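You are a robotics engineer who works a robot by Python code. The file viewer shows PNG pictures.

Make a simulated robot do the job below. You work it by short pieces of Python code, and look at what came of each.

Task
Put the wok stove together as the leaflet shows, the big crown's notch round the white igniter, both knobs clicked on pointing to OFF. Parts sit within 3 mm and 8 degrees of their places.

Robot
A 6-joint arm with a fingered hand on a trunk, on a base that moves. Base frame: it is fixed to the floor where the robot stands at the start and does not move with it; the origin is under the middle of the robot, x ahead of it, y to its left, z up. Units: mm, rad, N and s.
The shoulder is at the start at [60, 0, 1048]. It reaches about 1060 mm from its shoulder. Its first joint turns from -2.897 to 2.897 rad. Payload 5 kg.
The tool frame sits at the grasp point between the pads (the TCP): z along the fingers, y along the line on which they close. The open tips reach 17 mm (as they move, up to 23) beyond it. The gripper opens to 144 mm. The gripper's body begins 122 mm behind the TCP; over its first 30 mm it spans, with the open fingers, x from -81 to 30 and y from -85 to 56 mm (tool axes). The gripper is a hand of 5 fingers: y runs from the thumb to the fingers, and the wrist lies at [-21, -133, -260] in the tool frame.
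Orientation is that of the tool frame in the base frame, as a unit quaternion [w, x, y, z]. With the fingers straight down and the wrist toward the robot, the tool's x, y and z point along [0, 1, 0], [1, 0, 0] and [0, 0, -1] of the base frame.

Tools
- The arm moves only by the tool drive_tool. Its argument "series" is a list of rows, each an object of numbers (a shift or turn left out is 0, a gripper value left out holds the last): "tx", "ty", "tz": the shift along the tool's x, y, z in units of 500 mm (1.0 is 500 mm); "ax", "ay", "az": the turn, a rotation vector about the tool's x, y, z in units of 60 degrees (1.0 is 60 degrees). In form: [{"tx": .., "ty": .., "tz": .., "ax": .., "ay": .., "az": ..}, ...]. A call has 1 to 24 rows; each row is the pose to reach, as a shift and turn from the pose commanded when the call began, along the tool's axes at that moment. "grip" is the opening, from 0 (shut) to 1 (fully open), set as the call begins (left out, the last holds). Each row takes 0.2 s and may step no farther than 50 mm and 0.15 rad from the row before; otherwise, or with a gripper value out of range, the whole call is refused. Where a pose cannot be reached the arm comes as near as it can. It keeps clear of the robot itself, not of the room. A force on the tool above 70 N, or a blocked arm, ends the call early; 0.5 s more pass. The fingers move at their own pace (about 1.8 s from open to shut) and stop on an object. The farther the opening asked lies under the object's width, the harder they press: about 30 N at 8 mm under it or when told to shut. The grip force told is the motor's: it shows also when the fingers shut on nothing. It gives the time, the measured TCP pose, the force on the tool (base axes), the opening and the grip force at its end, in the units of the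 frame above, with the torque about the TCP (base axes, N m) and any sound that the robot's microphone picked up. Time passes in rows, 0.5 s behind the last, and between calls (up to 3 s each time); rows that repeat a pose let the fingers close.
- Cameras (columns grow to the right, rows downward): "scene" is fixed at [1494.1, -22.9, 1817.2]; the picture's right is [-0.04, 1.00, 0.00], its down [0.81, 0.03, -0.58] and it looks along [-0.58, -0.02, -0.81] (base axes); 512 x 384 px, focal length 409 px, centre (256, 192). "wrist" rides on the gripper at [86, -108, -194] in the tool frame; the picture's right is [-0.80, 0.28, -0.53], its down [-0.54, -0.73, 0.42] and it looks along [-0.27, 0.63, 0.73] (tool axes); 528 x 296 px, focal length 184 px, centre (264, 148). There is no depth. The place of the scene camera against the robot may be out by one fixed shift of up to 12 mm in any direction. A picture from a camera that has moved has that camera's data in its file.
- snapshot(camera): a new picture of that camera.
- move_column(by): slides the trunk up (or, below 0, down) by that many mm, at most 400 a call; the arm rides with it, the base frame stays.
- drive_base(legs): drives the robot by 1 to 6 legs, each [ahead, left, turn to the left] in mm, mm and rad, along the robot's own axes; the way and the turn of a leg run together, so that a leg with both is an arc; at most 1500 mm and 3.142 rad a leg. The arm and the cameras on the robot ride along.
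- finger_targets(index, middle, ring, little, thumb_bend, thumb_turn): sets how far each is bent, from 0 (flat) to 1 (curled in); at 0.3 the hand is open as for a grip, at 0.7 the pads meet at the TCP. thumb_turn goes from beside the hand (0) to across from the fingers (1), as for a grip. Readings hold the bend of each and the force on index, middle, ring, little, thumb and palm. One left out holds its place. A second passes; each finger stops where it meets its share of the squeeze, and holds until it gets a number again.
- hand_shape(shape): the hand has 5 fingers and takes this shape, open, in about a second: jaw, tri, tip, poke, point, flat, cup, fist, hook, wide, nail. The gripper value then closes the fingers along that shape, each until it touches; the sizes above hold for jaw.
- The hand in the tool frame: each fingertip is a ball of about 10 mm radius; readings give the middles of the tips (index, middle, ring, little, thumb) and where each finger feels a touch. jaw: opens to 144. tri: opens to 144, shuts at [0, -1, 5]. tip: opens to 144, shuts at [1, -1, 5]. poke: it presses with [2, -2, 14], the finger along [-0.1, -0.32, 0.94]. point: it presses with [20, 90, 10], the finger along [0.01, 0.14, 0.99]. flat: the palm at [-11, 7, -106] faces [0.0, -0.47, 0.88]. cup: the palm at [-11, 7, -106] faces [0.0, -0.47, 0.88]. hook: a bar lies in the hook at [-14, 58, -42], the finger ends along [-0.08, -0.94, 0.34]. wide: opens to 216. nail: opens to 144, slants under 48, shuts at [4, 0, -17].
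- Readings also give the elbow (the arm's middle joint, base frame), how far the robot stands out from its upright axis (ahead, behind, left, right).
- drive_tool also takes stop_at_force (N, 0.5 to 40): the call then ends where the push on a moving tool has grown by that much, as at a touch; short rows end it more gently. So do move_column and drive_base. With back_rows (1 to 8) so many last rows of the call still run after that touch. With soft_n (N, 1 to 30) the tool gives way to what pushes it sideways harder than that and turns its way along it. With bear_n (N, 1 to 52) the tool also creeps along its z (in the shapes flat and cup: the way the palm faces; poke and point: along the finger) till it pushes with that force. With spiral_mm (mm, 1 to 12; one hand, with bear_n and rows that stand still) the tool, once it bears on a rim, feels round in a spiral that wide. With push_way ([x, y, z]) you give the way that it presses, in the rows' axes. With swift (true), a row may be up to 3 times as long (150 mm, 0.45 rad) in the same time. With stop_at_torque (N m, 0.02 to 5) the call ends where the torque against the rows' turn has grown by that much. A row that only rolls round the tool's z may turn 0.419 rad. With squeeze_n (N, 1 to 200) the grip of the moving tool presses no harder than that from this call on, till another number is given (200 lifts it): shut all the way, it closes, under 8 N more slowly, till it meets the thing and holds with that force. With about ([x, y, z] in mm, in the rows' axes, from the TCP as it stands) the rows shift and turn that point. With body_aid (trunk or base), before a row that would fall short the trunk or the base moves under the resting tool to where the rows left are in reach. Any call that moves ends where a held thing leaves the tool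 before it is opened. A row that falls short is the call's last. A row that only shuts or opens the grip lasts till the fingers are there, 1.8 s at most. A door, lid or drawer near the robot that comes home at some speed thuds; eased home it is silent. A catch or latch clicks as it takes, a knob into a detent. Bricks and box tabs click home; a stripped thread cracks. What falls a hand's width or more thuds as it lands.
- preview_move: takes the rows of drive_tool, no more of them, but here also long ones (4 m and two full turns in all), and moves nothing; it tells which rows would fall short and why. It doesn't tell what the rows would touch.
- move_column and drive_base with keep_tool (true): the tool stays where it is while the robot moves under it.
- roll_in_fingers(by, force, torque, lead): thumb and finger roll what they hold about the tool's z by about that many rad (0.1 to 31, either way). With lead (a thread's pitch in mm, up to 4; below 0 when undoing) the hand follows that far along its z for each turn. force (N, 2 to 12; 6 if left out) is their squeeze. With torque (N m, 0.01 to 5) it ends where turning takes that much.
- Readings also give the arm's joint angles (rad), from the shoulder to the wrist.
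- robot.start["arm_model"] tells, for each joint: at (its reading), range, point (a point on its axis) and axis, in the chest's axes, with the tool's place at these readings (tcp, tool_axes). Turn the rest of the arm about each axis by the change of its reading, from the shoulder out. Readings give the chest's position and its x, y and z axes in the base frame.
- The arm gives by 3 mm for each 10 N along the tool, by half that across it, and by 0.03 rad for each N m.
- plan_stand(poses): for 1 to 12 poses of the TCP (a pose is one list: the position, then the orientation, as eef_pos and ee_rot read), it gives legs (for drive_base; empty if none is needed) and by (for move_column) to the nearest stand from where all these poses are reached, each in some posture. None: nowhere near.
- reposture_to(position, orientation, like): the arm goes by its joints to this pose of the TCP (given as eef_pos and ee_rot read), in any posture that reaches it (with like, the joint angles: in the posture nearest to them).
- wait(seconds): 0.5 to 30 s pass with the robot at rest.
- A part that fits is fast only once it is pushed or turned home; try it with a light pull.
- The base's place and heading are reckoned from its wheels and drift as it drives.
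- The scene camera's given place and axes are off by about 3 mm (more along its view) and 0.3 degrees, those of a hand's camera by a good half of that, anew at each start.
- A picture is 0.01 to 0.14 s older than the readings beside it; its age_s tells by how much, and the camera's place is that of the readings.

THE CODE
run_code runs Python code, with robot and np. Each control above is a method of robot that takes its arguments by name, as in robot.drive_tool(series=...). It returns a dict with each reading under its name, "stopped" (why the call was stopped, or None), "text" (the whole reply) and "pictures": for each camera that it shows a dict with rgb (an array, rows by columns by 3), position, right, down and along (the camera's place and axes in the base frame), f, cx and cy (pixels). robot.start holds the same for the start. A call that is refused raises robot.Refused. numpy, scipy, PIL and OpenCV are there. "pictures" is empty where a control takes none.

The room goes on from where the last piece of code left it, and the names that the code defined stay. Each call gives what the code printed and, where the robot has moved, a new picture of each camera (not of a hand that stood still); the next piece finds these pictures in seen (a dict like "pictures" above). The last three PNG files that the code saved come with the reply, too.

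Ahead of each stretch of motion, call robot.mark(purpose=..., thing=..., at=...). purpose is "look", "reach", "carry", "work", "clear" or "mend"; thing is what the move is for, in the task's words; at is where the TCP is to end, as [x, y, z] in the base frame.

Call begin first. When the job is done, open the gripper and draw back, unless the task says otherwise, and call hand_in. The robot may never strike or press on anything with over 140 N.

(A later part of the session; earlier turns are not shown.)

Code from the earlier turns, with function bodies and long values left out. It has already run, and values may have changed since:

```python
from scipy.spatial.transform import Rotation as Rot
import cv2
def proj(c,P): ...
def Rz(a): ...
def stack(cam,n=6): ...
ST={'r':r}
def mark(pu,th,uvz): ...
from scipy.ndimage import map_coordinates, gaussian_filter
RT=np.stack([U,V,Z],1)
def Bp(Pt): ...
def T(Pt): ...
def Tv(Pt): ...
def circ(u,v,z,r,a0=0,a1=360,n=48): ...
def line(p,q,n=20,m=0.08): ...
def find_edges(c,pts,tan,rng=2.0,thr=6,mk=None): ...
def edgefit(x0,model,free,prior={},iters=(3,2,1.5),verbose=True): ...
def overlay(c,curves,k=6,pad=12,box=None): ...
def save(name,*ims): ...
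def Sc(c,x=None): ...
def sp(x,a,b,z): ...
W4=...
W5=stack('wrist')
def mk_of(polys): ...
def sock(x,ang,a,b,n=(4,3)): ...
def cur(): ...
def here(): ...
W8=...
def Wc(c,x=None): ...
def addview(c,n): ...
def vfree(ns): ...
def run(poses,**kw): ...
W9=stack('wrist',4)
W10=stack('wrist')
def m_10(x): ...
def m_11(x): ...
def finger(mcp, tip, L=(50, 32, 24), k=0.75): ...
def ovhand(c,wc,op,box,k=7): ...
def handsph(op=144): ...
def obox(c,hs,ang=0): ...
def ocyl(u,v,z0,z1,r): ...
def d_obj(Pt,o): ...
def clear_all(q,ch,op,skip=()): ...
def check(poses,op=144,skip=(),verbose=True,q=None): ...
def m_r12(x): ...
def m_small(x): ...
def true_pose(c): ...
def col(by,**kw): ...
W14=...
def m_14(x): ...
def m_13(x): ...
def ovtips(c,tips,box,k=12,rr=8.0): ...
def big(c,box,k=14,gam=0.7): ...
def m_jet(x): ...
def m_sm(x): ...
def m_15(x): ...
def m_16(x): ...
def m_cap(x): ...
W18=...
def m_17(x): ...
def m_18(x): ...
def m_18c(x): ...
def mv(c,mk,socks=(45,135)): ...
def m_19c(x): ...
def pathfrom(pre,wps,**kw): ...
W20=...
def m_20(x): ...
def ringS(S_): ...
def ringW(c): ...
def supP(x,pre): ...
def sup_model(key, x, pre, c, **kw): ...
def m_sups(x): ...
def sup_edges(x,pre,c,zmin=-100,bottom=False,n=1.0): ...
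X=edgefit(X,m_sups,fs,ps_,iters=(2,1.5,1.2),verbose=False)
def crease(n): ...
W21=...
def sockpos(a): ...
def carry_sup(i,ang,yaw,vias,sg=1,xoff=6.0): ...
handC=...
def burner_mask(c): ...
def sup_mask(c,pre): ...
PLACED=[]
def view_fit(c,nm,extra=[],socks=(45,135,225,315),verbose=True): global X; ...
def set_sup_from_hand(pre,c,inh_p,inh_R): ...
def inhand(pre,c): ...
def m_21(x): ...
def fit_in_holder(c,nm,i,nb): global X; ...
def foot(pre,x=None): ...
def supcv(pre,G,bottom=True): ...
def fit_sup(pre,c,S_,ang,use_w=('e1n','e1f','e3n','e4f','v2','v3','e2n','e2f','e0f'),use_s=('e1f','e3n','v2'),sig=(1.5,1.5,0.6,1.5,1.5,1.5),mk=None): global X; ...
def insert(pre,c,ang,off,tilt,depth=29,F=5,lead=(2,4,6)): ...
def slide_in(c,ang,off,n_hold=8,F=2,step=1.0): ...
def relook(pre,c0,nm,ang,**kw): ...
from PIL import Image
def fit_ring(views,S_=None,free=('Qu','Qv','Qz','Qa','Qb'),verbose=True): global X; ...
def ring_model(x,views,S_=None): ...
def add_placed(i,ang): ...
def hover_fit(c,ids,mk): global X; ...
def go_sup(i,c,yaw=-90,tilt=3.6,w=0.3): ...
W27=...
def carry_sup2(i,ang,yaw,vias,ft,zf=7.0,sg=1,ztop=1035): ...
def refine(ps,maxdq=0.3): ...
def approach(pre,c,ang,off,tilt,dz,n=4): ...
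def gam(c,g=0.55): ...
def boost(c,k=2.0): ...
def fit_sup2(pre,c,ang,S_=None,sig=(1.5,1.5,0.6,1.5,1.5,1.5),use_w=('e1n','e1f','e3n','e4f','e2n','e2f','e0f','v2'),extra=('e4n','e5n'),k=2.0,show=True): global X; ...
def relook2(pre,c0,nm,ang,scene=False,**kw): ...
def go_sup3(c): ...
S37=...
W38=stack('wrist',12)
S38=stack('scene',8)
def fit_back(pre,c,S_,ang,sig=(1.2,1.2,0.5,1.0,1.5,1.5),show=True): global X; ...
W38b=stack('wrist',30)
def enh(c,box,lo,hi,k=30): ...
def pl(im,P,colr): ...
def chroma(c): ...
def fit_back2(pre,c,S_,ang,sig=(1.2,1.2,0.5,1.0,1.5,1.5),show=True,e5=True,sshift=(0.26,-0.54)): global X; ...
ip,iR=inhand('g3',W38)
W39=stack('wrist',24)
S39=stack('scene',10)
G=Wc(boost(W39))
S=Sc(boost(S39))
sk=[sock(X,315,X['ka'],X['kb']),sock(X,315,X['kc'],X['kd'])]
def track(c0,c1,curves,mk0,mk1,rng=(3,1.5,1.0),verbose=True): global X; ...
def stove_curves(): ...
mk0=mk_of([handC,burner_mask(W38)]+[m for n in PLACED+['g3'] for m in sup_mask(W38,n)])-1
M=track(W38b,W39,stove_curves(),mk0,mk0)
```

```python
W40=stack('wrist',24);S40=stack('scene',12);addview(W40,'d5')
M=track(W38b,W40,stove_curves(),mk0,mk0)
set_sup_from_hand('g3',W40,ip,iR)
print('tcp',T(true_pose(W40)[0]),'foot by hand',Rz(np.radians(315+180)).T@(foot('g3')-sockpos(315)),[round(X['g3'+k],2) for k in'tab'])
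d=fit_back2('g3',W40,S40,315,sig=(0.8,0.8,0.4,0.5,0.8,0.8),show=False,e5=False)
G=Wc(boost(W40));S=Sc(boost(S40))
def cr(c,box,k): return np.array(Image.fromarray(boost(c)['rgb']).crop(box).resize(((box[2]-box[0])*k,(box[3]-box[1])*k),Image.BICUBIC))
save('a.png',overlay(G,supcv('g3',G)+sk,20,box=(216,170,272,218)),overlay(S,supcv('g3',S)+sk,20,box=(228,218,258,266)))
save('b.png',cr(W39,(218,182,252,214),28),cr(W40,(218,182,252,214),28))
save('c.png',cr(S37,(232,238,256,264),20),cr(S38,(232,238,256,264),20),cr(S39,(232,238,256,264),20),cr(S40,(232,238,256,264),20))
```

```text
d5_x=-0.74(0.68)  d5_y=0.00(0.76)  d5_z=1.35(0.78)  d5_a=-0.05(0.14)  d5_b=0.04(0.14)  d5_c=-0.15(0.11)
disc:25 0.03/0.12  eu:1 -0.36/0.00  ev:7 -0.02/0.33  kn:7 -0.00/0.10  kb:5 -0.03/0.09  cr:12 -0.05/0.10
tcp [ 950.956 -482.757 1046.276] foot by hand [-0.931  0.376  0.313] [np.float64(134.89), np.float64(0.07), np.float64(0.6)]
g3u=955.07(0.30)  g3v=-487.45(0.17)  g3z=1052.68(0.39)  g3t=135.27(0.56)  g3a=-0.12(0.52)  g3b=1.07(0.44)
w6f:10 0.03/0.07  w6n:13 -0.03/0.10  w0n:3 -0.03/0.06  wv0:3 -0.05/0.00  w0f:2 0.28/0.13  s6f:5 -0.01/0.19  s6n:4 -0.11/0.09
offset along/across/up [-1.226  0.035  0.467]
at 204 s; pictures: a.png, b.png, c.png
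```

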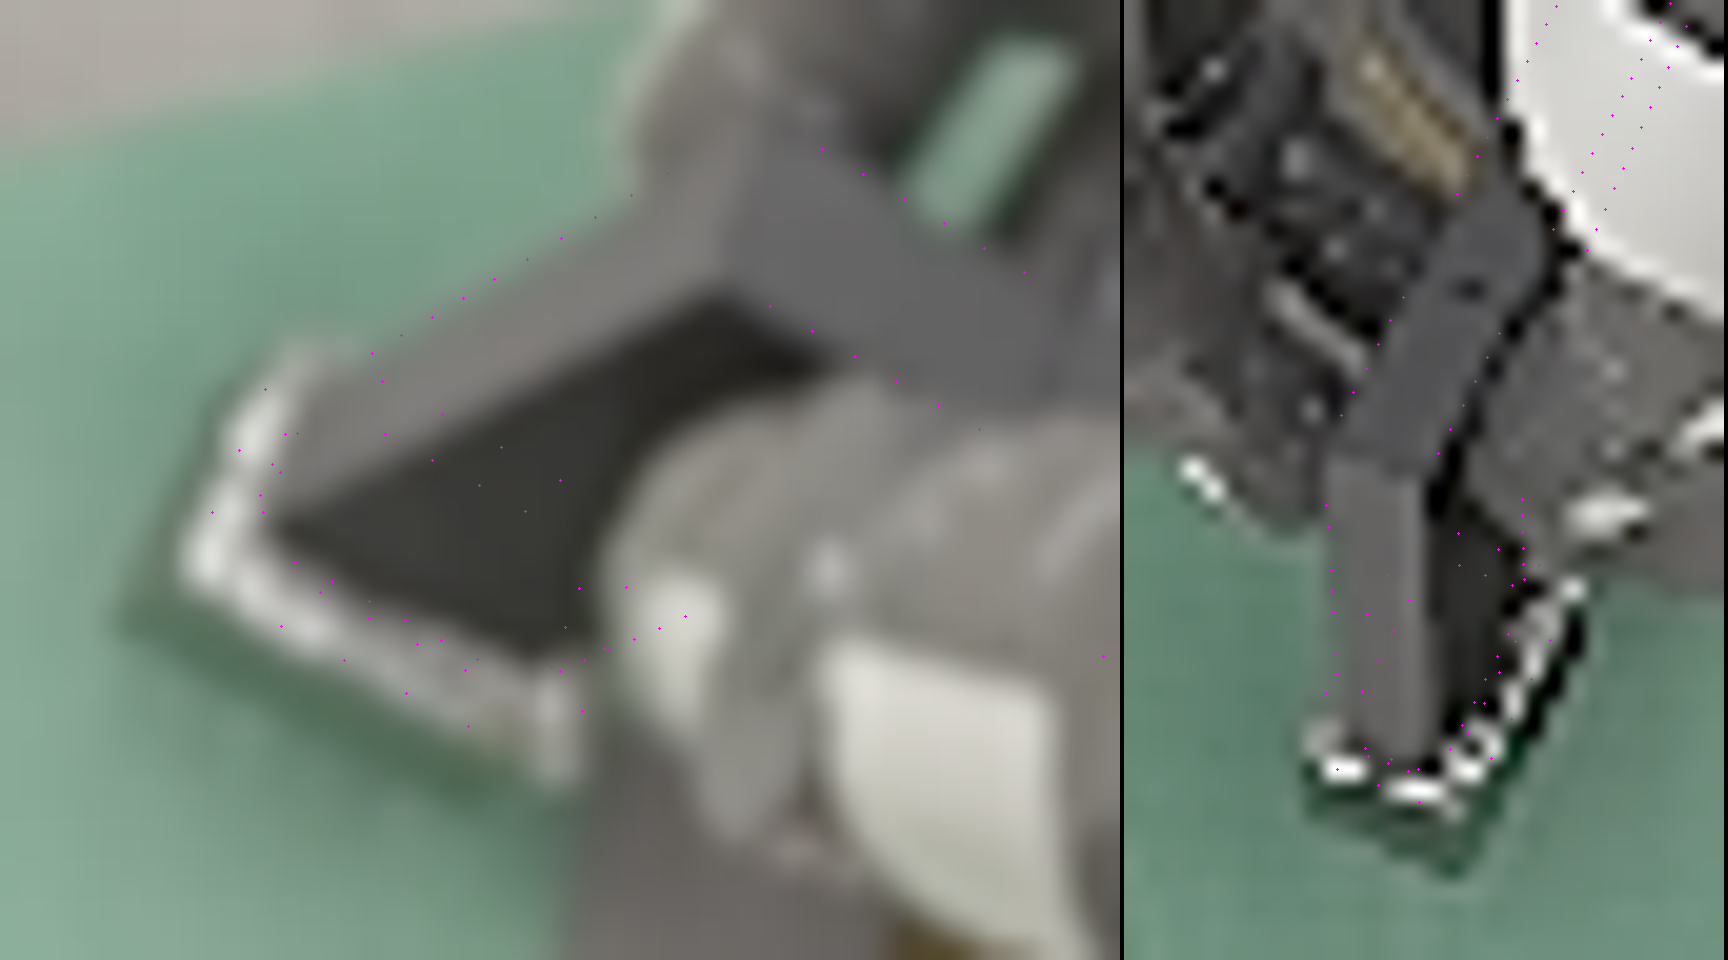

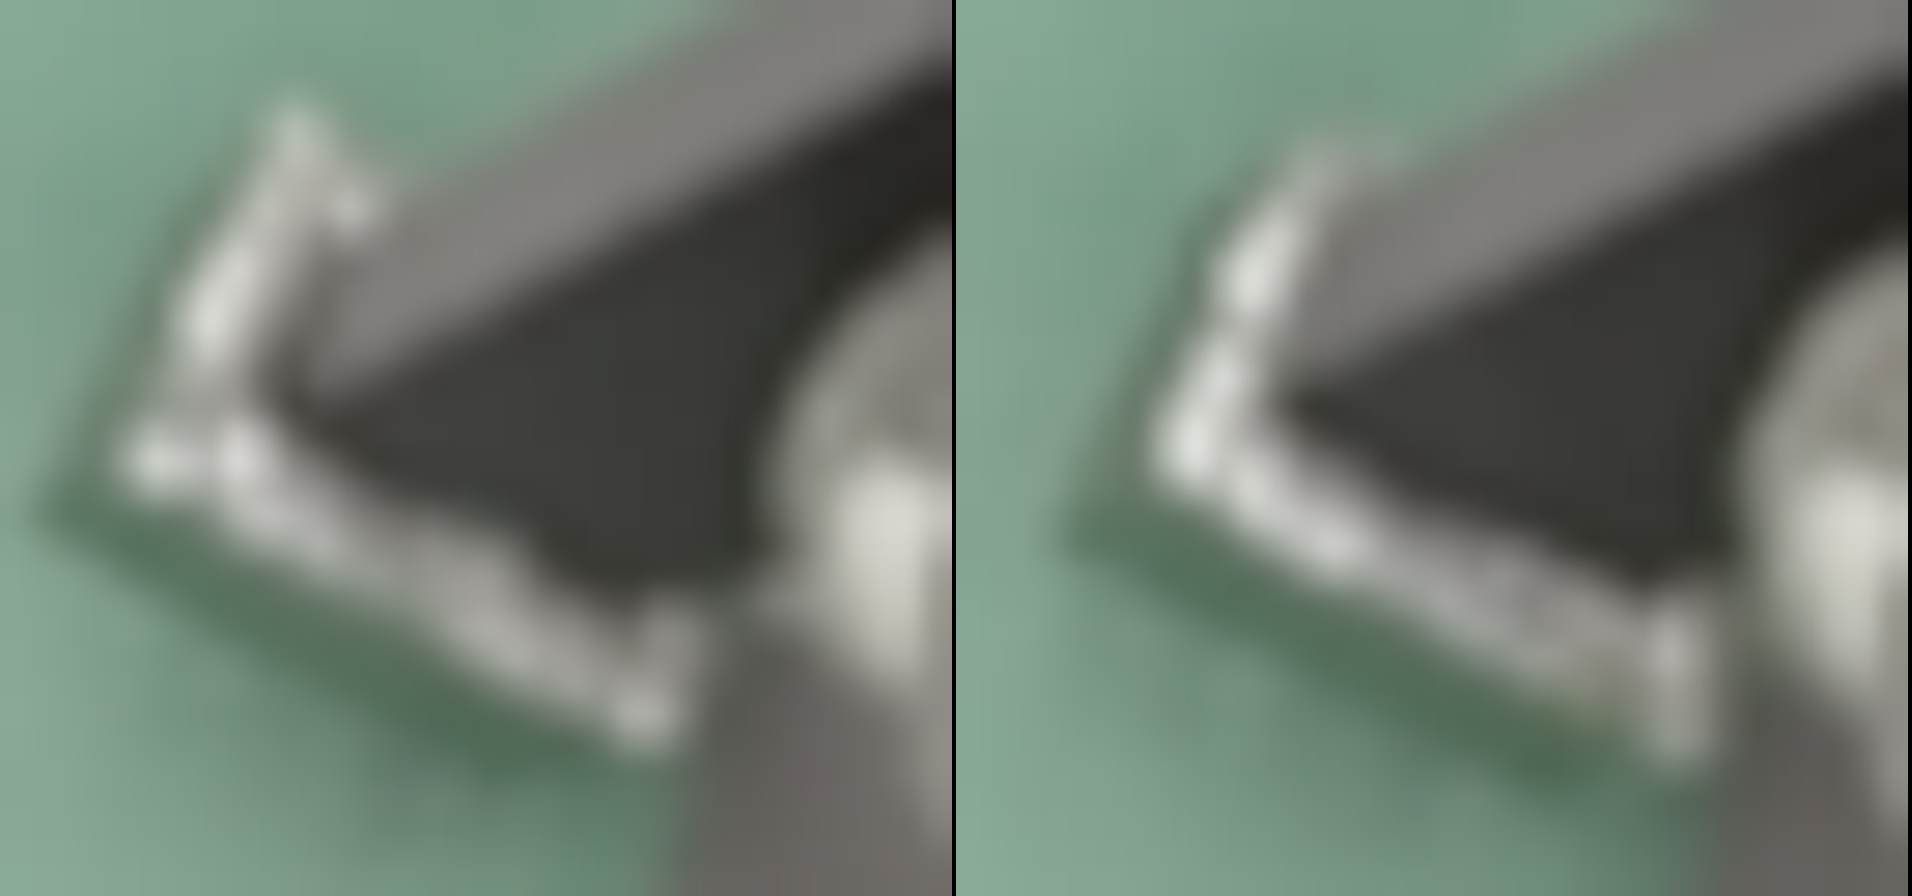

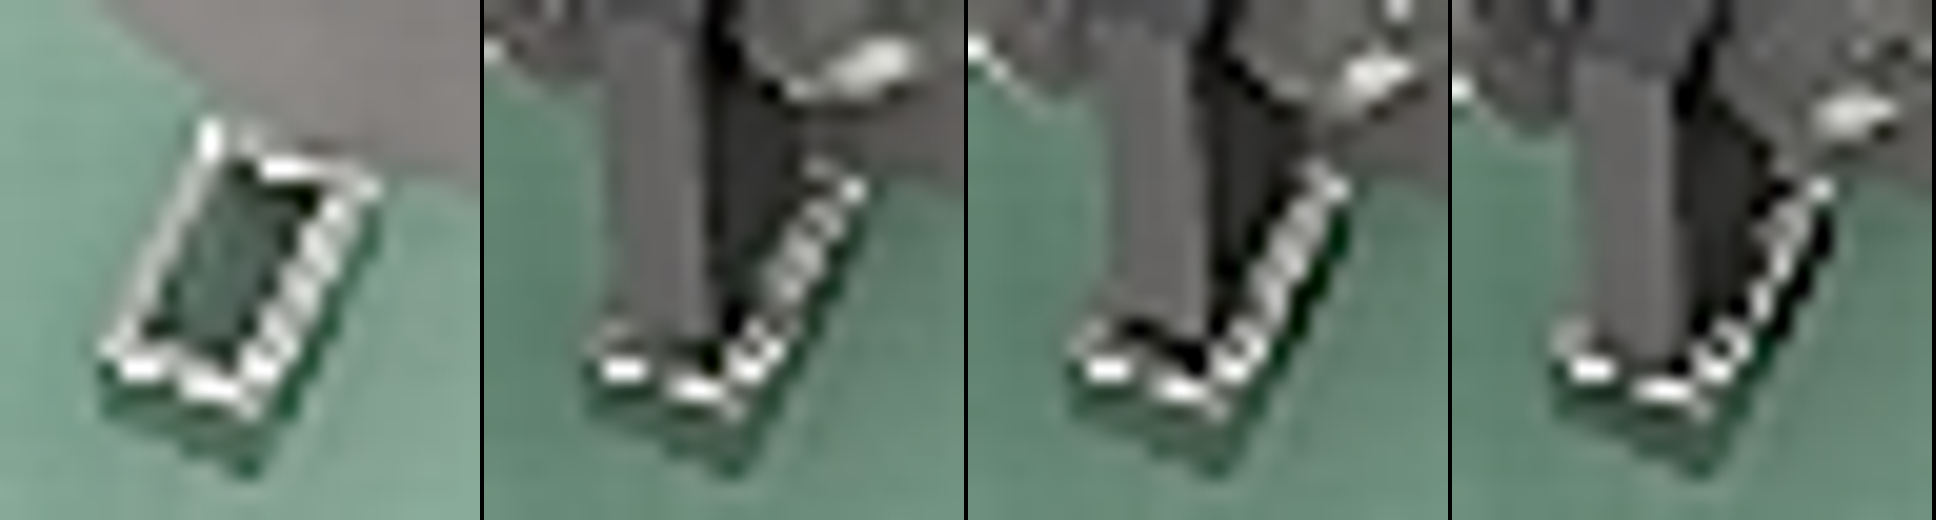

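```python
def slide_down(c,ang,off,depth=20,F=7):
    pt,Rt=true_pose(c);ST['cmd']=(pt,Rt)
    Rs=RT@Rz(np.radians(ang+180));dv=-Rs@np.array([off[0],off[1],0])
    seq=[(.35,.1),(.7,.3),(1,.6),(1,1.2),(1,2.2)]+[(1,z) for z in np.arange(4,depth+.1,2.0)]
    r=run([(pt+dv*a-[0,0,z],Rt) for a,z in seq],stop_at_force=F);print(r['finger forces'],'went down',round(T(pt)[2]-here()[2],1));return r
mark('work','pan support',(950,-482,1029))
r=slide_down(W40,315,(-0.9,0.1))
```

```text
t 206.6 stop stopped in row 8: the force on the tool changed by as much as was asked; the commanded pose now lies on the row's line, as far along as the tool got uvz [ 952.4 -483.3 1043.6] yaw -136.0 z [-0.014 -0.002 -1.   ] F(uvz) [-0.7  0.4  0.3] M [-0.02  0.02 -0.02] w 6.0 gf 20.6 trunk [-585.0, 5.0]
   ['touch: [[11.7, 5.6, 4.2], [-13.4, 5.7, 5.1], -, -, [0.5, -5.9, 3.5]]', "stopped in row 8: the force on the tool changed by as much as was asked; the commanded pose now lies on the row's line, as far along as the tool got"]
  cmd [ 950.4 -482.  1026.3] cam-cmd [ 0.9  1.3 18.9] [ 0.12 -0.1   0.17] read-cmd [ 2.  -1.3 17.3]
[10.3, 9.8, 0.0, 0.0, 20.0, 0.0] went down 1.6
at 207 s; pictures: scene, wrist
```

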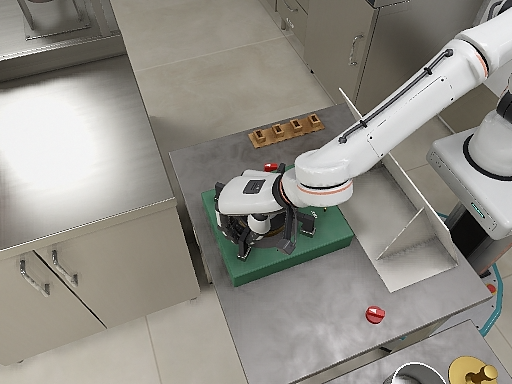

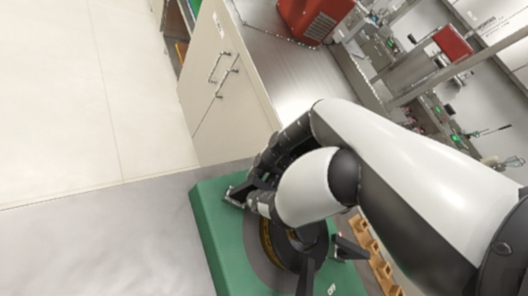

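```python
W41=stack('wrist',24);S41=stack('scene',12);addview(W41,'d6')
M=track(W38b,W41,stove_curves(),mk0,mk0)
set_sup_from_hand('g3',W41,ip,iR)
print('tcp',T(true_pose(W41)[0]),'foot by hand',Rz(np.radians(315+180)).T@(foot('g3')-sockpos(315)),[round(X['g3'+k],2) for k in'tab'])
d=fit_back2('g3',W41,S41,315,sig=(0.8,0.8,0.4,0.5,0.8,0.8),show=False,e5=False)
save('b.png',cr(W40,(218,182,252,214),28),cr(W41,(218,182,252,214),28))
save('c.png',cr(S37,(232,238,256,264),20),cr(S39,(232,238,256,264),20),cr(S40,(232,238,256,264),20),cr(S41,(232,238,256,264),20))
print(ST['r']['text'])
```

```text
d6_x=-0.20(0.65)  d6_y=-1.34(0.84)  d6_z=1.11(0.72)  d6_a=-0.07(0.15)  d6_b=0.01(0.13)  d6_c=-0.12(0.11)
disc:25 0.01/0.13  eu:1 -0.19/0.00  ev:8 0.00/0.27  kn:7 0.03/0.13  kb:5 0.04/0.10  cr:10 -0.02/0.09
tcp [ 950.572 -481.894 1046.303] foot by hand [-0.047 -0.051  0.339] [np.float64(134.93), np.float64(-0.01), np.float64(0.59)]
g3u=954.85(0.38)  g3v=-486.47(0.18)  g3z=1052.96(0.56)  g3t=135.32(0.57)  g3a=-0.59(0.60)  g3b=1.94(0.54)
w6f:10 0.02/0.06  w6n:13 -0.00/0.10  w0n:3 0.01/0.06  wv0:3 -0.07/0.00  w0f:2 0.44/0.12  s6f:5 -0.09/0.12  s6n:4 -0.23/0.10
offset along/across/up [-1.371 -1.038  0.78 ]
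time: 206.6
eef_pos: [1071.7, -62.3, 1043.6]
ee_rot: [0.005, 0.983, -0.184, -0.005]
contact_force: [-0.8, 0.1, 0.3]
wrist_torque: [-0.03, 0.01, -0.02]
grip_width: 6.0
grip_force: 20.6
shape: tri
bend: [0.69, 0.68, 1.0, 1.0, 0.69, 1.0]
finger forces: [10.3, 9.8, 0.0, 0.0, 20.0, 0.0]
fingertips: [[11.7, 13.8, 5.2], [-13.0, 12.7, 4.9], [-35.6, -7.9, -93.0], [-52.2, -7.2, -100.1], [0.0, -14.5, 3.7]]
touch: [[11.7, 5.6, 4.2], [-13.4, 5.7, 5.1], -, -, [0.5, -5.9, 3.5]]
joint angles: [-0.15, 0.562, 0.0, 1.477, -1.004, 0.983, 1.134]
elbow: [885.8, 393.9, 1457.0]
joints allow a turn about the tool's z of: [1.047, -0.698]
trunk travel left (down, up): [-585.0, 5.0]
robot x, y, heading: [736.8, 630.0, -1.13]
stands out: [828.0, 319.0, 319.0, 319.0]
chest position: [738.5, 629.0, 1175.2]
chest axes: [[0.4267, -0.9044, -0.0014], [0.9044, 0.4267, -0.0006], [0.0011, -0.0011, 1.0]]
stopped in row 8: the force on the tool changed by as much as was asked; the commanded pose now lies on the row's line, as far along as the tool got
at 207 s; pictures: b.png, c.png
```

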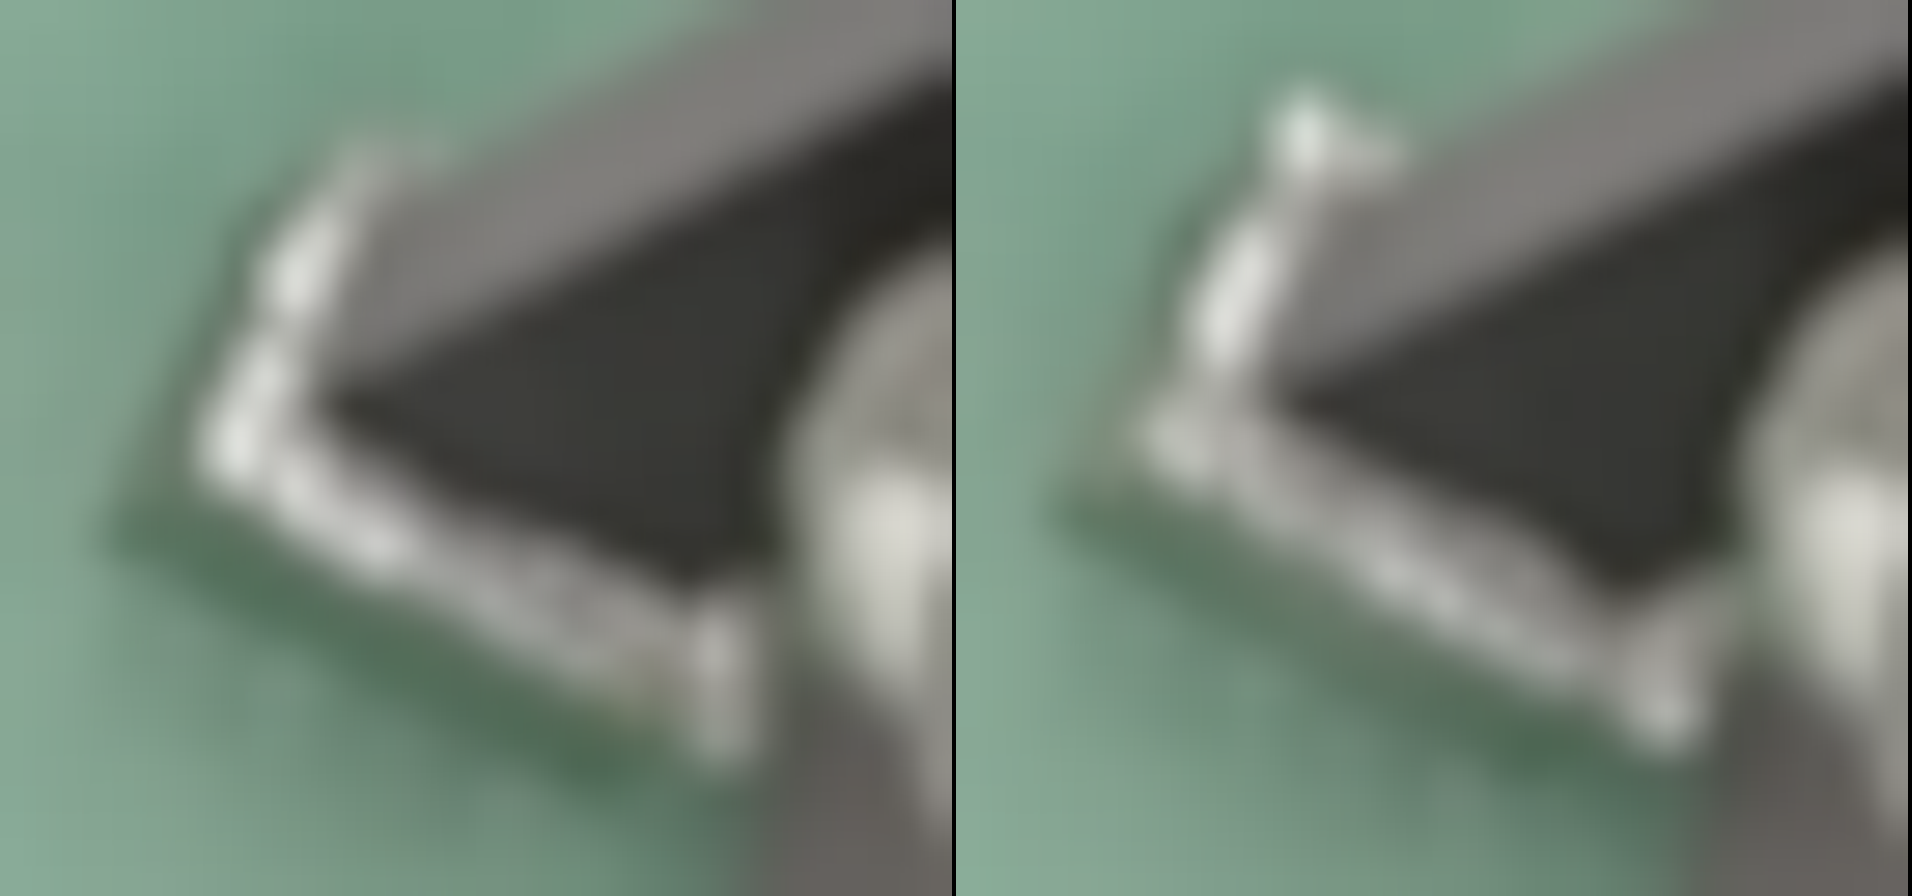

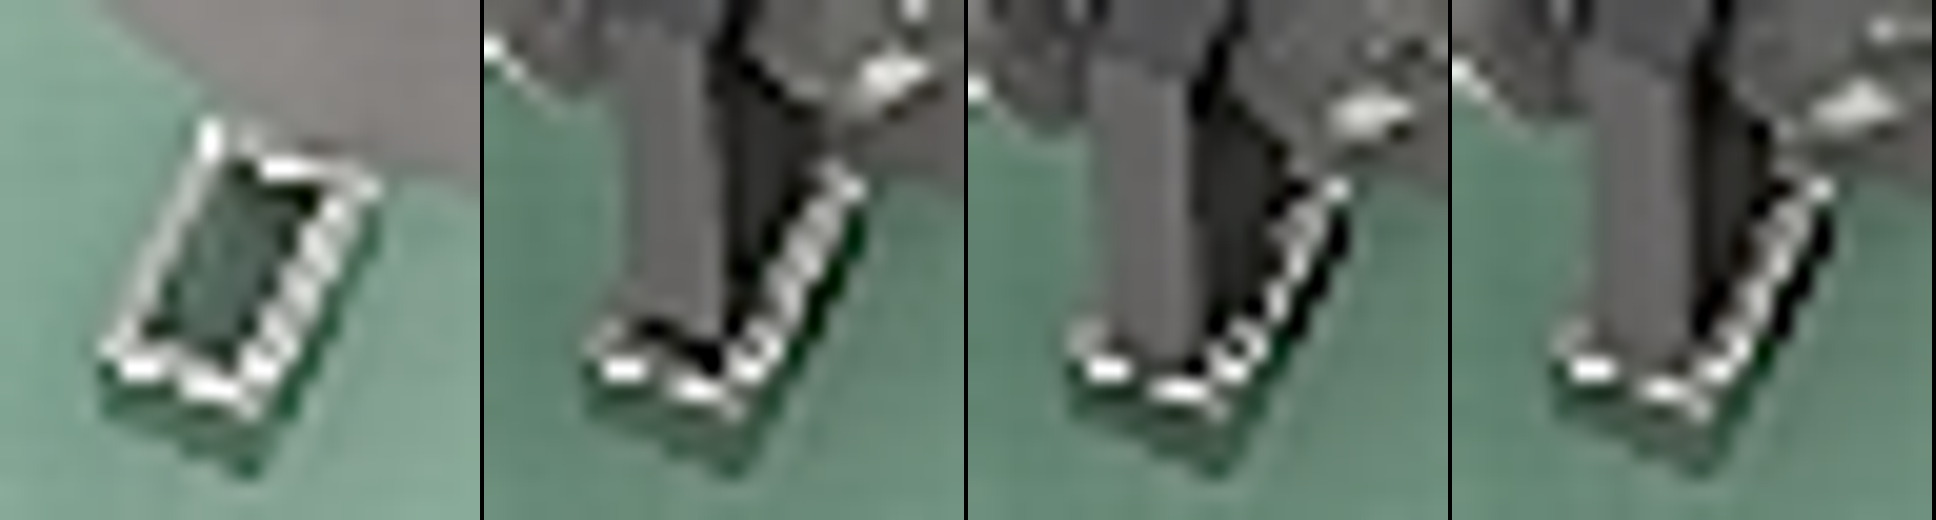

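```python
rs=[robot.snapshot(camera='wrist') for i in range(4)]
print(rs[0].keys());print(rs[0]['text'])
for r_ in rs:print(r_.get('contact_force'),r_.get('wrist_torque'))
```

```text
dict_keys(['stopped', 'text', 'taken', 'pictures'])
taken
None None
None None
None None
None None
at 207 s; pictures: none, as the robot has not moved
```

```python
import matplotlib
```

```text
Traceback (most recent call last):
  File "code127", line 1, in <module>
    import matplotlib
ModuleNotFoundError: No module named 'matplotlib'
at 207 s; pictures: none, as the robot has not moved
```

```python
s_=sockpos(315);Rs=Rz(np.radians(135))
def prof(G,P0,dirv,alongv,ts,ss):
    out=[]
    for t in ts:
        P=np.array([P0+dirv*t+alongv*s for s in ss]);uv=proj(G,Bp(P))-0.5
        out.append([np.mean(map_coordinates(G['f32'][...,k],[uv[:,1],uv[:,0]],order=3)) for k in(0,1)])
    return np.array(out)
ts=np.arange(-13,-1.9,0.75);np.set_printoptions(linewidth=200)
print('near rim: across',ts)
for c in(W38b,W39,W40,W41):print(c['nm'],prof(Wc(c),s_,Rs[:,1],Rs[:,0],ts,np.linspace(-8,7,12))[:,0].round(0))
ts=np.arange(-19,-7.9,0.75);print('back rim: along',ts)
for c in(W38b,W39,W40,W41):print(c['nm'],prof(Wc(c),s_,Rs[:,0],Rs[:,1],ts,np.linspace(-3,3,7))[:,0].round(0))
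print('scene near rim');ts=np.arange(-15,0,1.0);print(ts)
for c in(S37,S38,S39,S40,S41):print(prof(Sc(c),s_,Rs[:,1],Rs[:,0],ts,np.linspace(-9,8,12))[:,0].round(0))
print('scene back rim');ts=np.arange(-21,-5,1.0);print(ts)
for c in(S37,S38,S39,S40,S41):print(prof(Sc(c),s_,Rs[:,0],Rs[:,1],ts,np.linspace(-4,4,8))[:,0].round(0))
```

```text
near rim: across [-13.   -12.25 -11.5  -10.75 -10.    -9.25  -8.5   -7.75  -7.    -6.25  -5.5   -4.75  -4.    -3.25  -2.5 ]
d3 [ 42.  50.  66.  90. 113. 125. 125. 116. 104.  87.  67.  48.  35.  29.  27.]
d4 [ 45.  53.  70.  92. 111. 120. 116. 106.  94.  79.  60.  43.  31.  26.  27.]
d5 [ 42.  50.  66.  90. 114. 126. 121. 108.  95.  80.  63.  45.  30.  23.  21.]
d6 [ 52.  60.  76.  98. 118. 125. 118. 105.  94.  83.  68.  49.  33.  23.  21.]
back rim: along [-19.   -18.25 -17.5  -16.75 -16.   -15.25 -14.5  -13.75 -13.   -12.25 -11.5  -10.75 -10.    -9.25  -8.5 ]
d3 [ 63.  69.  93. 129. 163. 178. 167. 142. 116.  95.  78.  65.  53.  44.  38.]
d4 [ 65.  72.  95. 130. 164. 178. 167. 143. 116.  91.  70.  57.  55.  59.  63.]
d5 [ 59.  67.  93. 129. 161. 171. 155. 126.  96.  76.  65.  60.  56.  50.  43.]
d6 [ 60.  70.  99. 139. 175. 189. 175. 144. 110.  84.  70.  64.  61.  55.  49.]
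scene near rim
[-15. -14. -13. -12. -11. -10.  -9.  -8.  -7.  -6.  -5.  -4.  -3.  -2.  -1.]
[ 82.  59.  25.  22.  71. 132. 158. 158. 156. 126.  63.  20.  21.  36.  40.]
[ 54.  35.  11.  11.  52.  97. 106.  92.  82.  66.  34.  10.   9.  18.  26.]
[ 57.  33.   0.   1.  59. 124. 136. 109.  85.  60.  25.   6.  14.  29.  36.]
[ 58.  35.  -1.  -4.  53. 118. 115.  64.  32.  28.  20.  11.  12.  20.  27.]
[ 57.  33.  -1.  -1.  58. 128. 138.  94.  51.  27.  12.   9.  17.  25.  30.]
scene back rim
[-21. -20. -19. -18. -17. -16. -15. -14. -13. -12. -11. -10.  -9.  -8.  -7.  -6.]
[ 39.  32.  20.  31.  87. 160. 200. 187. 138.  78.  31.  16.  25.  34.  33.  31.]
[ 33.  25.  11.  21.  76. 139. 152. 108.  51.  17.  11.  23.  40.  48.  44.  38.]
[ 33.  25.  14.  26.  80. 140. 154. 116.  60.  17.  -3.   2.  26.  52.  60.  54.]
[ 28.  18.   4.  17.  77. 140. 144.  87.  29.  14.  31.  48.  52.  48.  42.  38.]
[ 30.  22.  11.  22.  74. 133. 144. 100.  47.  27.  35.  49.  54.  53.  49.  45.]
at 207 s; pictures: none, as the robot has not moved
```

```python
pt,Rt=true_pose(W41);ST['cmd']=(pt,Rt)
al=RT@Rs[:,0];ac=RT@Rs[:,1]
seq=[(0.3,-0.5),(0.9,-0.6),(1.4,-0.4),(1.8,0),(1.9,0.6),(1.7,1.4),(1.3,2.6),(0.8,4),(0.5,6)]+[(0.3,z) for z in np.arange(8,20.1,2.0)]
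r=run([(pt+al*a+ac*0.1*min(a,1)-[0,0,z],Rt) for a,z in seq],stop_at_force=7);print(r['finger forces'],'went down',round(T(pt)[2]-here()[2],1))
```

```text
t 210.1 stop None uvz [ 952.1 -482.6 1028.5] yaw -136.0 z [-0.015 -0.004 -1.   ] F(uvz) [-1.5 -0.1  1.8] M [ 0.01  0.05 -0.01] w 6.0 gf 19.9 trunk [-585.0, 5.0]
   ['touch: [[12.1, 6.3, 4.1], [-12.5, 6.2, 4.9], -, -, [0.0, -5.6, 4.4]]']
  cmd [ 950.3 -481.7 1026.3] cam-cmd [1.5 0.4 0.7] [-0.02 -0.01  0.06] read-cmd [ 1.7 -0.9  2.2]
[10.4, 10.5, 0.0, 0.0, 19.7, 0.1] went down 20.0
at 210 s; pictures: scene, wrist
```

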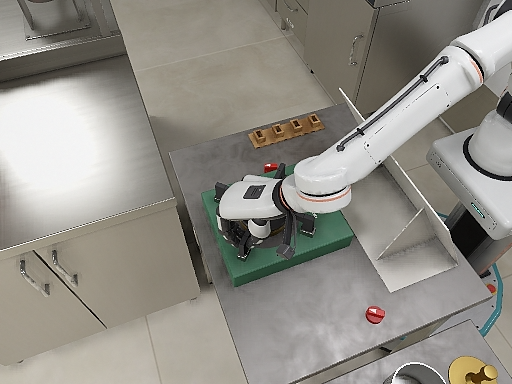

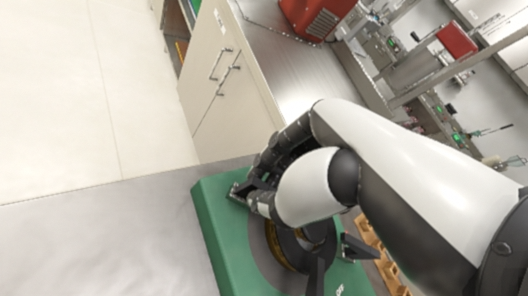

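```python
W42=stack('wrist',12);addview(W42,'d7')
for k in'xyzabc':X['d7_'+k]=0
M=track(W38b,W42,stove_curves(),mk0,mk_of([handC,burner_mask(W42)]+[m for n in PLACED+['g3'] for m in sup_mask(W42,n)])-1)
set_sup_from_hand('g3',W42,ip,iR)
print('tcp',T(true_pose(W42)[0]),'foot by hand',Rz(np.radians(315+180)).T@(foot('g3')-sockpos(315)),[round(X['g3'+k],2) for k in'tab'])
X.update(g3u=955.1,g3v=-487.2,g3z=1035.4,g3t=135,g3a=0,g3b=0.7);add_placed(3,315)
def around(c,P,half=22,k=10,g=1.0):
    uv=proj(c,Bp(np.array(P,float)));d=(Bp(np.array(P,float))-c['position'])@c['along']
    if d<20 or not(5<uv[0]<c['rgb'].shape[1]-5 and 5<uv[1]<c['rgb'].shape[0]-5):return None
    x0,y0=int(uv[0])-half,int(uv[1])-half
    return np.array(Image.fromarray(np.asarray(c['rgb'])).crop((x0,y0,x0+2*half,y0+2*half)).resize((2*half*k,2*half*k),Image.BICUBIC))
def sheet(name,items,cols=5):
    ims=[]
    for lab,im in items:
        if im is None:continue
        im=im.copy();cv2.putText(im,lab,(4,18),cv2.FONT_HERSHEY_SIMPLEX,0.6,(0,0,255),2);ims.append(im)
    while len(ims)%cols:ims.append(np.zeros_like(ims[0]))
    Image.fromarray(np.vstack([np.hstack(ims[i:i+cols]) for i in range(0,len(ims),cols)])).save(name)
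WS={i:globals()['W%d'%i] for i in range(0,43) if 'W%d'%i in globals()}
sheet('a.png',[('W%d'%i,around(Wc(c),(699,-313,915),22,7)) for i,c in WS.items()],6)
sheet('b.png',[('W%d'%i,around(Wc(c),(1170,-260,915),22,7)) for i,c in WS.items()],6)
```

```text
d7_x=-1.36(0.74)  d7_y=-0.66(0.74)  d7_z=1.99(0.77)  d7_a=-0.06(0.15)  d7_b=0.07(0.16)  d7_c=-0.07(0.11)
disc:25 0.03/0.15  eu:1 -0.29/0.00  ev:7 -0.00/0.25  kn:6 -0.03/0.22  kb:5 0.00/0.20  cr:5 -0.15/0.09
tcp [ 950.368 -481.346 1028.989] foot by hand [  0.507  -0.196 -16.977] [np.float64(134.93), np.float64(0.08), np.float64(0.57)]
at 210 s; pictures: a.png, b.png
```

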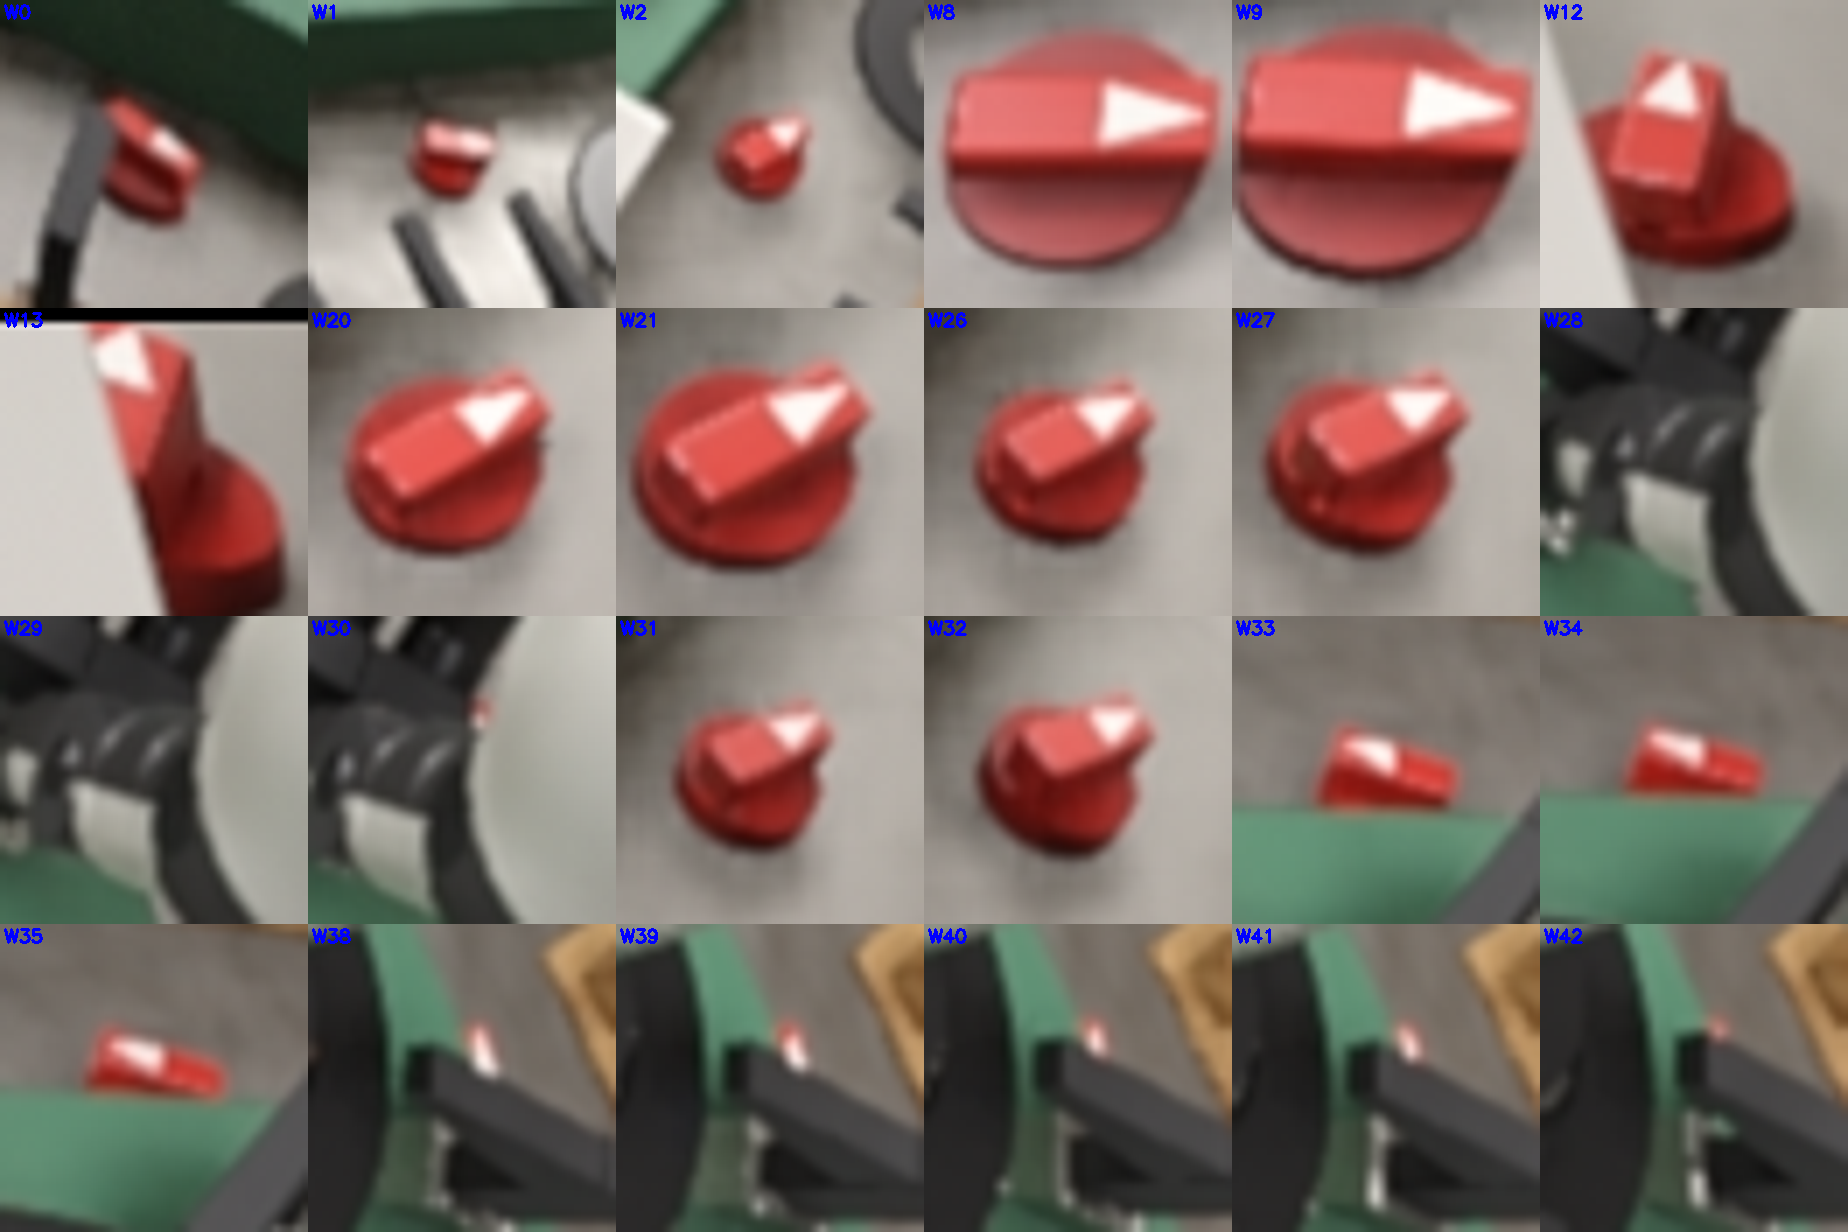

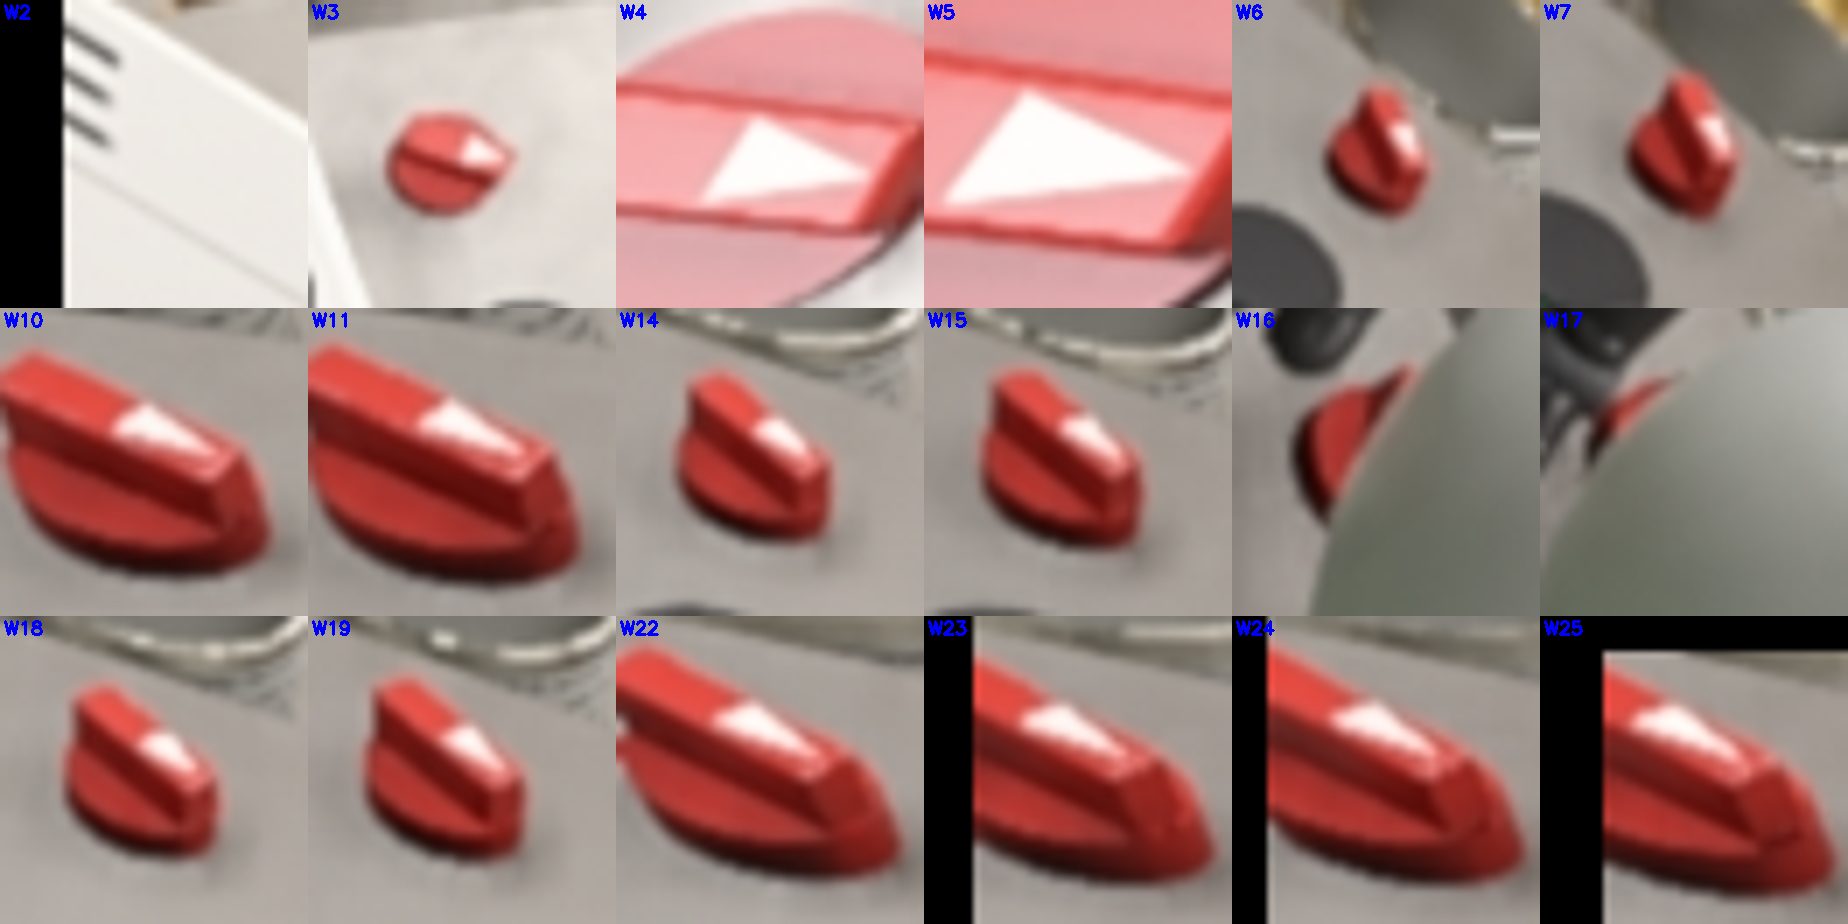

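```python
X.update(k1u=699,k1v=-313,k1z=900.5,k1t=-110.4,k1a=0,k1b=0,k2u=1170,k2v=-260,k2z=900.5,k2t=-127.2,k2a=0,k2b=0,
 nrb=20.5,nrt=19.0,nzb=11.0,nhl=18.0,nhw=6.0,nzr=29.0,nxa=2.0,nwa=4.5,nxb=16.0)
def knP(x,pre):
    return np.array([x[pre+'u'],x[pre+'v'],x[pre+'z']]),Rot.from_euler('ZYX',[x[pre+'t'],x[pre+'b'],x[pre+'a']],degrees=True).as_matrix()
def kn_hidden(x,P,cam,m=0.6):
    """P, cam in knob frame: is P hidden by the ridge or base?"""
    d=cam-P;d/=np.linalg.norm(d,axis=1)[:,None];hid=np.zeros(len(P),bool)
    for s in np.arange(2.0,45,0.5):
        Q=P+d*s
        hid|=(np.abs(Q[:,0])<x['nhl']+m)&(np.abs(Q[:,1])<x['nhw']+m)&(Q[:,2]<x['nzr']-0.3)&(Q[:,2]>x['nzb'])&(s>3)
        r=x['nrb']+(x['nrt']-x['nrb'])*Q[:,2]/x['nzb'];hid|=(np.hypot(Q[:,0],Q[:,1])<r-0.3)&(Q[:,2]<x['nzb']-0.3)&(Q[:,2]>0)
    return hid
_KV={}
def kn_model(x,pre,G,key,use=('rb','rt','rtn','top','arrow'),fresh=False):
    o,R=knP(x,pre);cam=R.T@(T(G['position'])-o);out=[];hl,hw,zr=x['nhl'],x['nhw'],x['nzr']
    E=[('rb',circ(0,0,0,x['nrb'],n=48)),('rt',circ(0,0,x['nzb'],x['nrt'],n=48)),
       ('topL',line(np.array([-hl,hw,zr]),np.array([hl,hw,zr]),10,.12)),('topR',line(np.array([-hl,-hw,zr]),np.array([hl,-hw,zr]),10,.12)),
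       ('topF',line(np.array([hl,-hw,zr]),np.array([hl,hw,zr]),3,.3)),('topB',line(np.array([-hl,-hw,zr]),np.array([-hl,hw,zr]),3,.3)),
       ('arrowL',line(np.array([x['nxa'],x['nwa'],zr]),np.array([x['nxb'],0,zr]),5,.22)),('arrowR',line(np.array([x['nxa'],-x['nwa'],zr]),np.array([x['nxb'],0,zr]),5,.22)),('arrowB',line(np.array([x['nxa'],-x['nwa'],zr]),np.array([x['nxa'],x['nwa'],zr]),3,.3))]
    for nm,(P,t) in E:
        if not any(nm.startswith(u) for u in use):continue
        if (key,nm) not in _KV or fresh:
            vis=~kn_hidden(x,P,cam,1.5) if nm in('rb','rt') else np.ones(len(P),bool)
            if nm in('rb','rt'):
                nr=np.c_[P[:,:2]/np.linalg.norm(P[:,:2],axis=1)[:,None],np.full(len(P),(x['nrb']-x['nrt'])/x['nzb'])];d=cam-P;d/=np.linalg.norm(d,axis=1)[:,None];f=(nr*d).sum(1)
                vis&=(f>0.05) if nm=='rb' else (f<0.0)
            _KV[key,nm]=vis
        v=_KV[key,nm]
        if v.sum():out.append((nm,(P[v]@R.T+o,t[v]@R.T)))
    return out
KV=[('k1',W8),('k1',W9),('k1',W20),('k1',W21),('k1',W27),('k2',W4),('k2',W5),('k2',W10),('k2',W14),('k2',W18)]
def show_k(x,KV,name='a.png'):
    its=[]
    for p,c in KV:
        G=Wc(c,x);uv=proj(G,Bp(knP(x,p)[0]+[0,0,14]));sc=G['f']/((Bp(knP(x,p)[0])-G['position'])@G['along']);half=int(min(60,38*sc));k=max(1,360//(2*half))
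        x0,y0=int(uv[0])-half,int(uv[1])-half
        im=overlay(G,[cv for n_,cv in kn_model(x,p,G,(p,c['nm'],id(c)))],k,box=(x0,y0,x0+2*half,y0+2*half));its.append((c['nm'],cv2.resize(im,(380,380),interpolation=cv2.INTER_LINEAR)))
    sheet(name,its,5)
show_k(X,KV)
```

```text
Traceback (most recent call last):
  File "code131", line 39, in <module>
    show_k(X,KV)
    ~~~~~~^^^^^^
  File "code131", line 37, in show_k
    im=overlay(G,[cv for n_,cv in kn_model(x,p,G,(p,c['nm'],id(c)))],k,box=(x0,y0,x0+2*half,y0+2*half));its.append((c['nm'],cv2.resize(im,(380,380),interpolation=cv2.INTER_LINEAR)))
                                                    ~^^^^^^
KeyError: 'nm'
at 210 s; pictures: none, as the robot has not moved
```

```python
for i,c in WS.items():
    if 'nm' not in c:addview(c,'w%d'%i)
print({i:c['nm'] for i,c in WS.items()})
show_k(X,KV)
```

```text
{0: 'w0', 1: 'w1', 2: 'A', 3: 'C', 4: 'D', 5: 'w5', 6: 'E', 7: 'F', 8: 'G', 9: 'w9', 10: 'I', 11: 'J', 12: 'K', 13: 'M', 14: 'L', 15: 'V', 16: 'P', 17: 'Q', 18: 'R', 19: 'T2', 20: 'U', 21: 'W', 22: 'Y', 23: 'Z', 24: 'a1', 25: 'a2', 26: 'b1', 27: 'b2', 28: 'b3', 29: 'b4', 30: 'b5', 31: 'c1', 32: 'c2', 33: 'c3', 34: 'c4', 35: 'c5', 36: 'd1', 37: 'd2', 38: 'd3', 39: 'd4', 40: 'd5', 41: 'd6', 42: 'd7'}
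at 210 s; pictures: a.png
```

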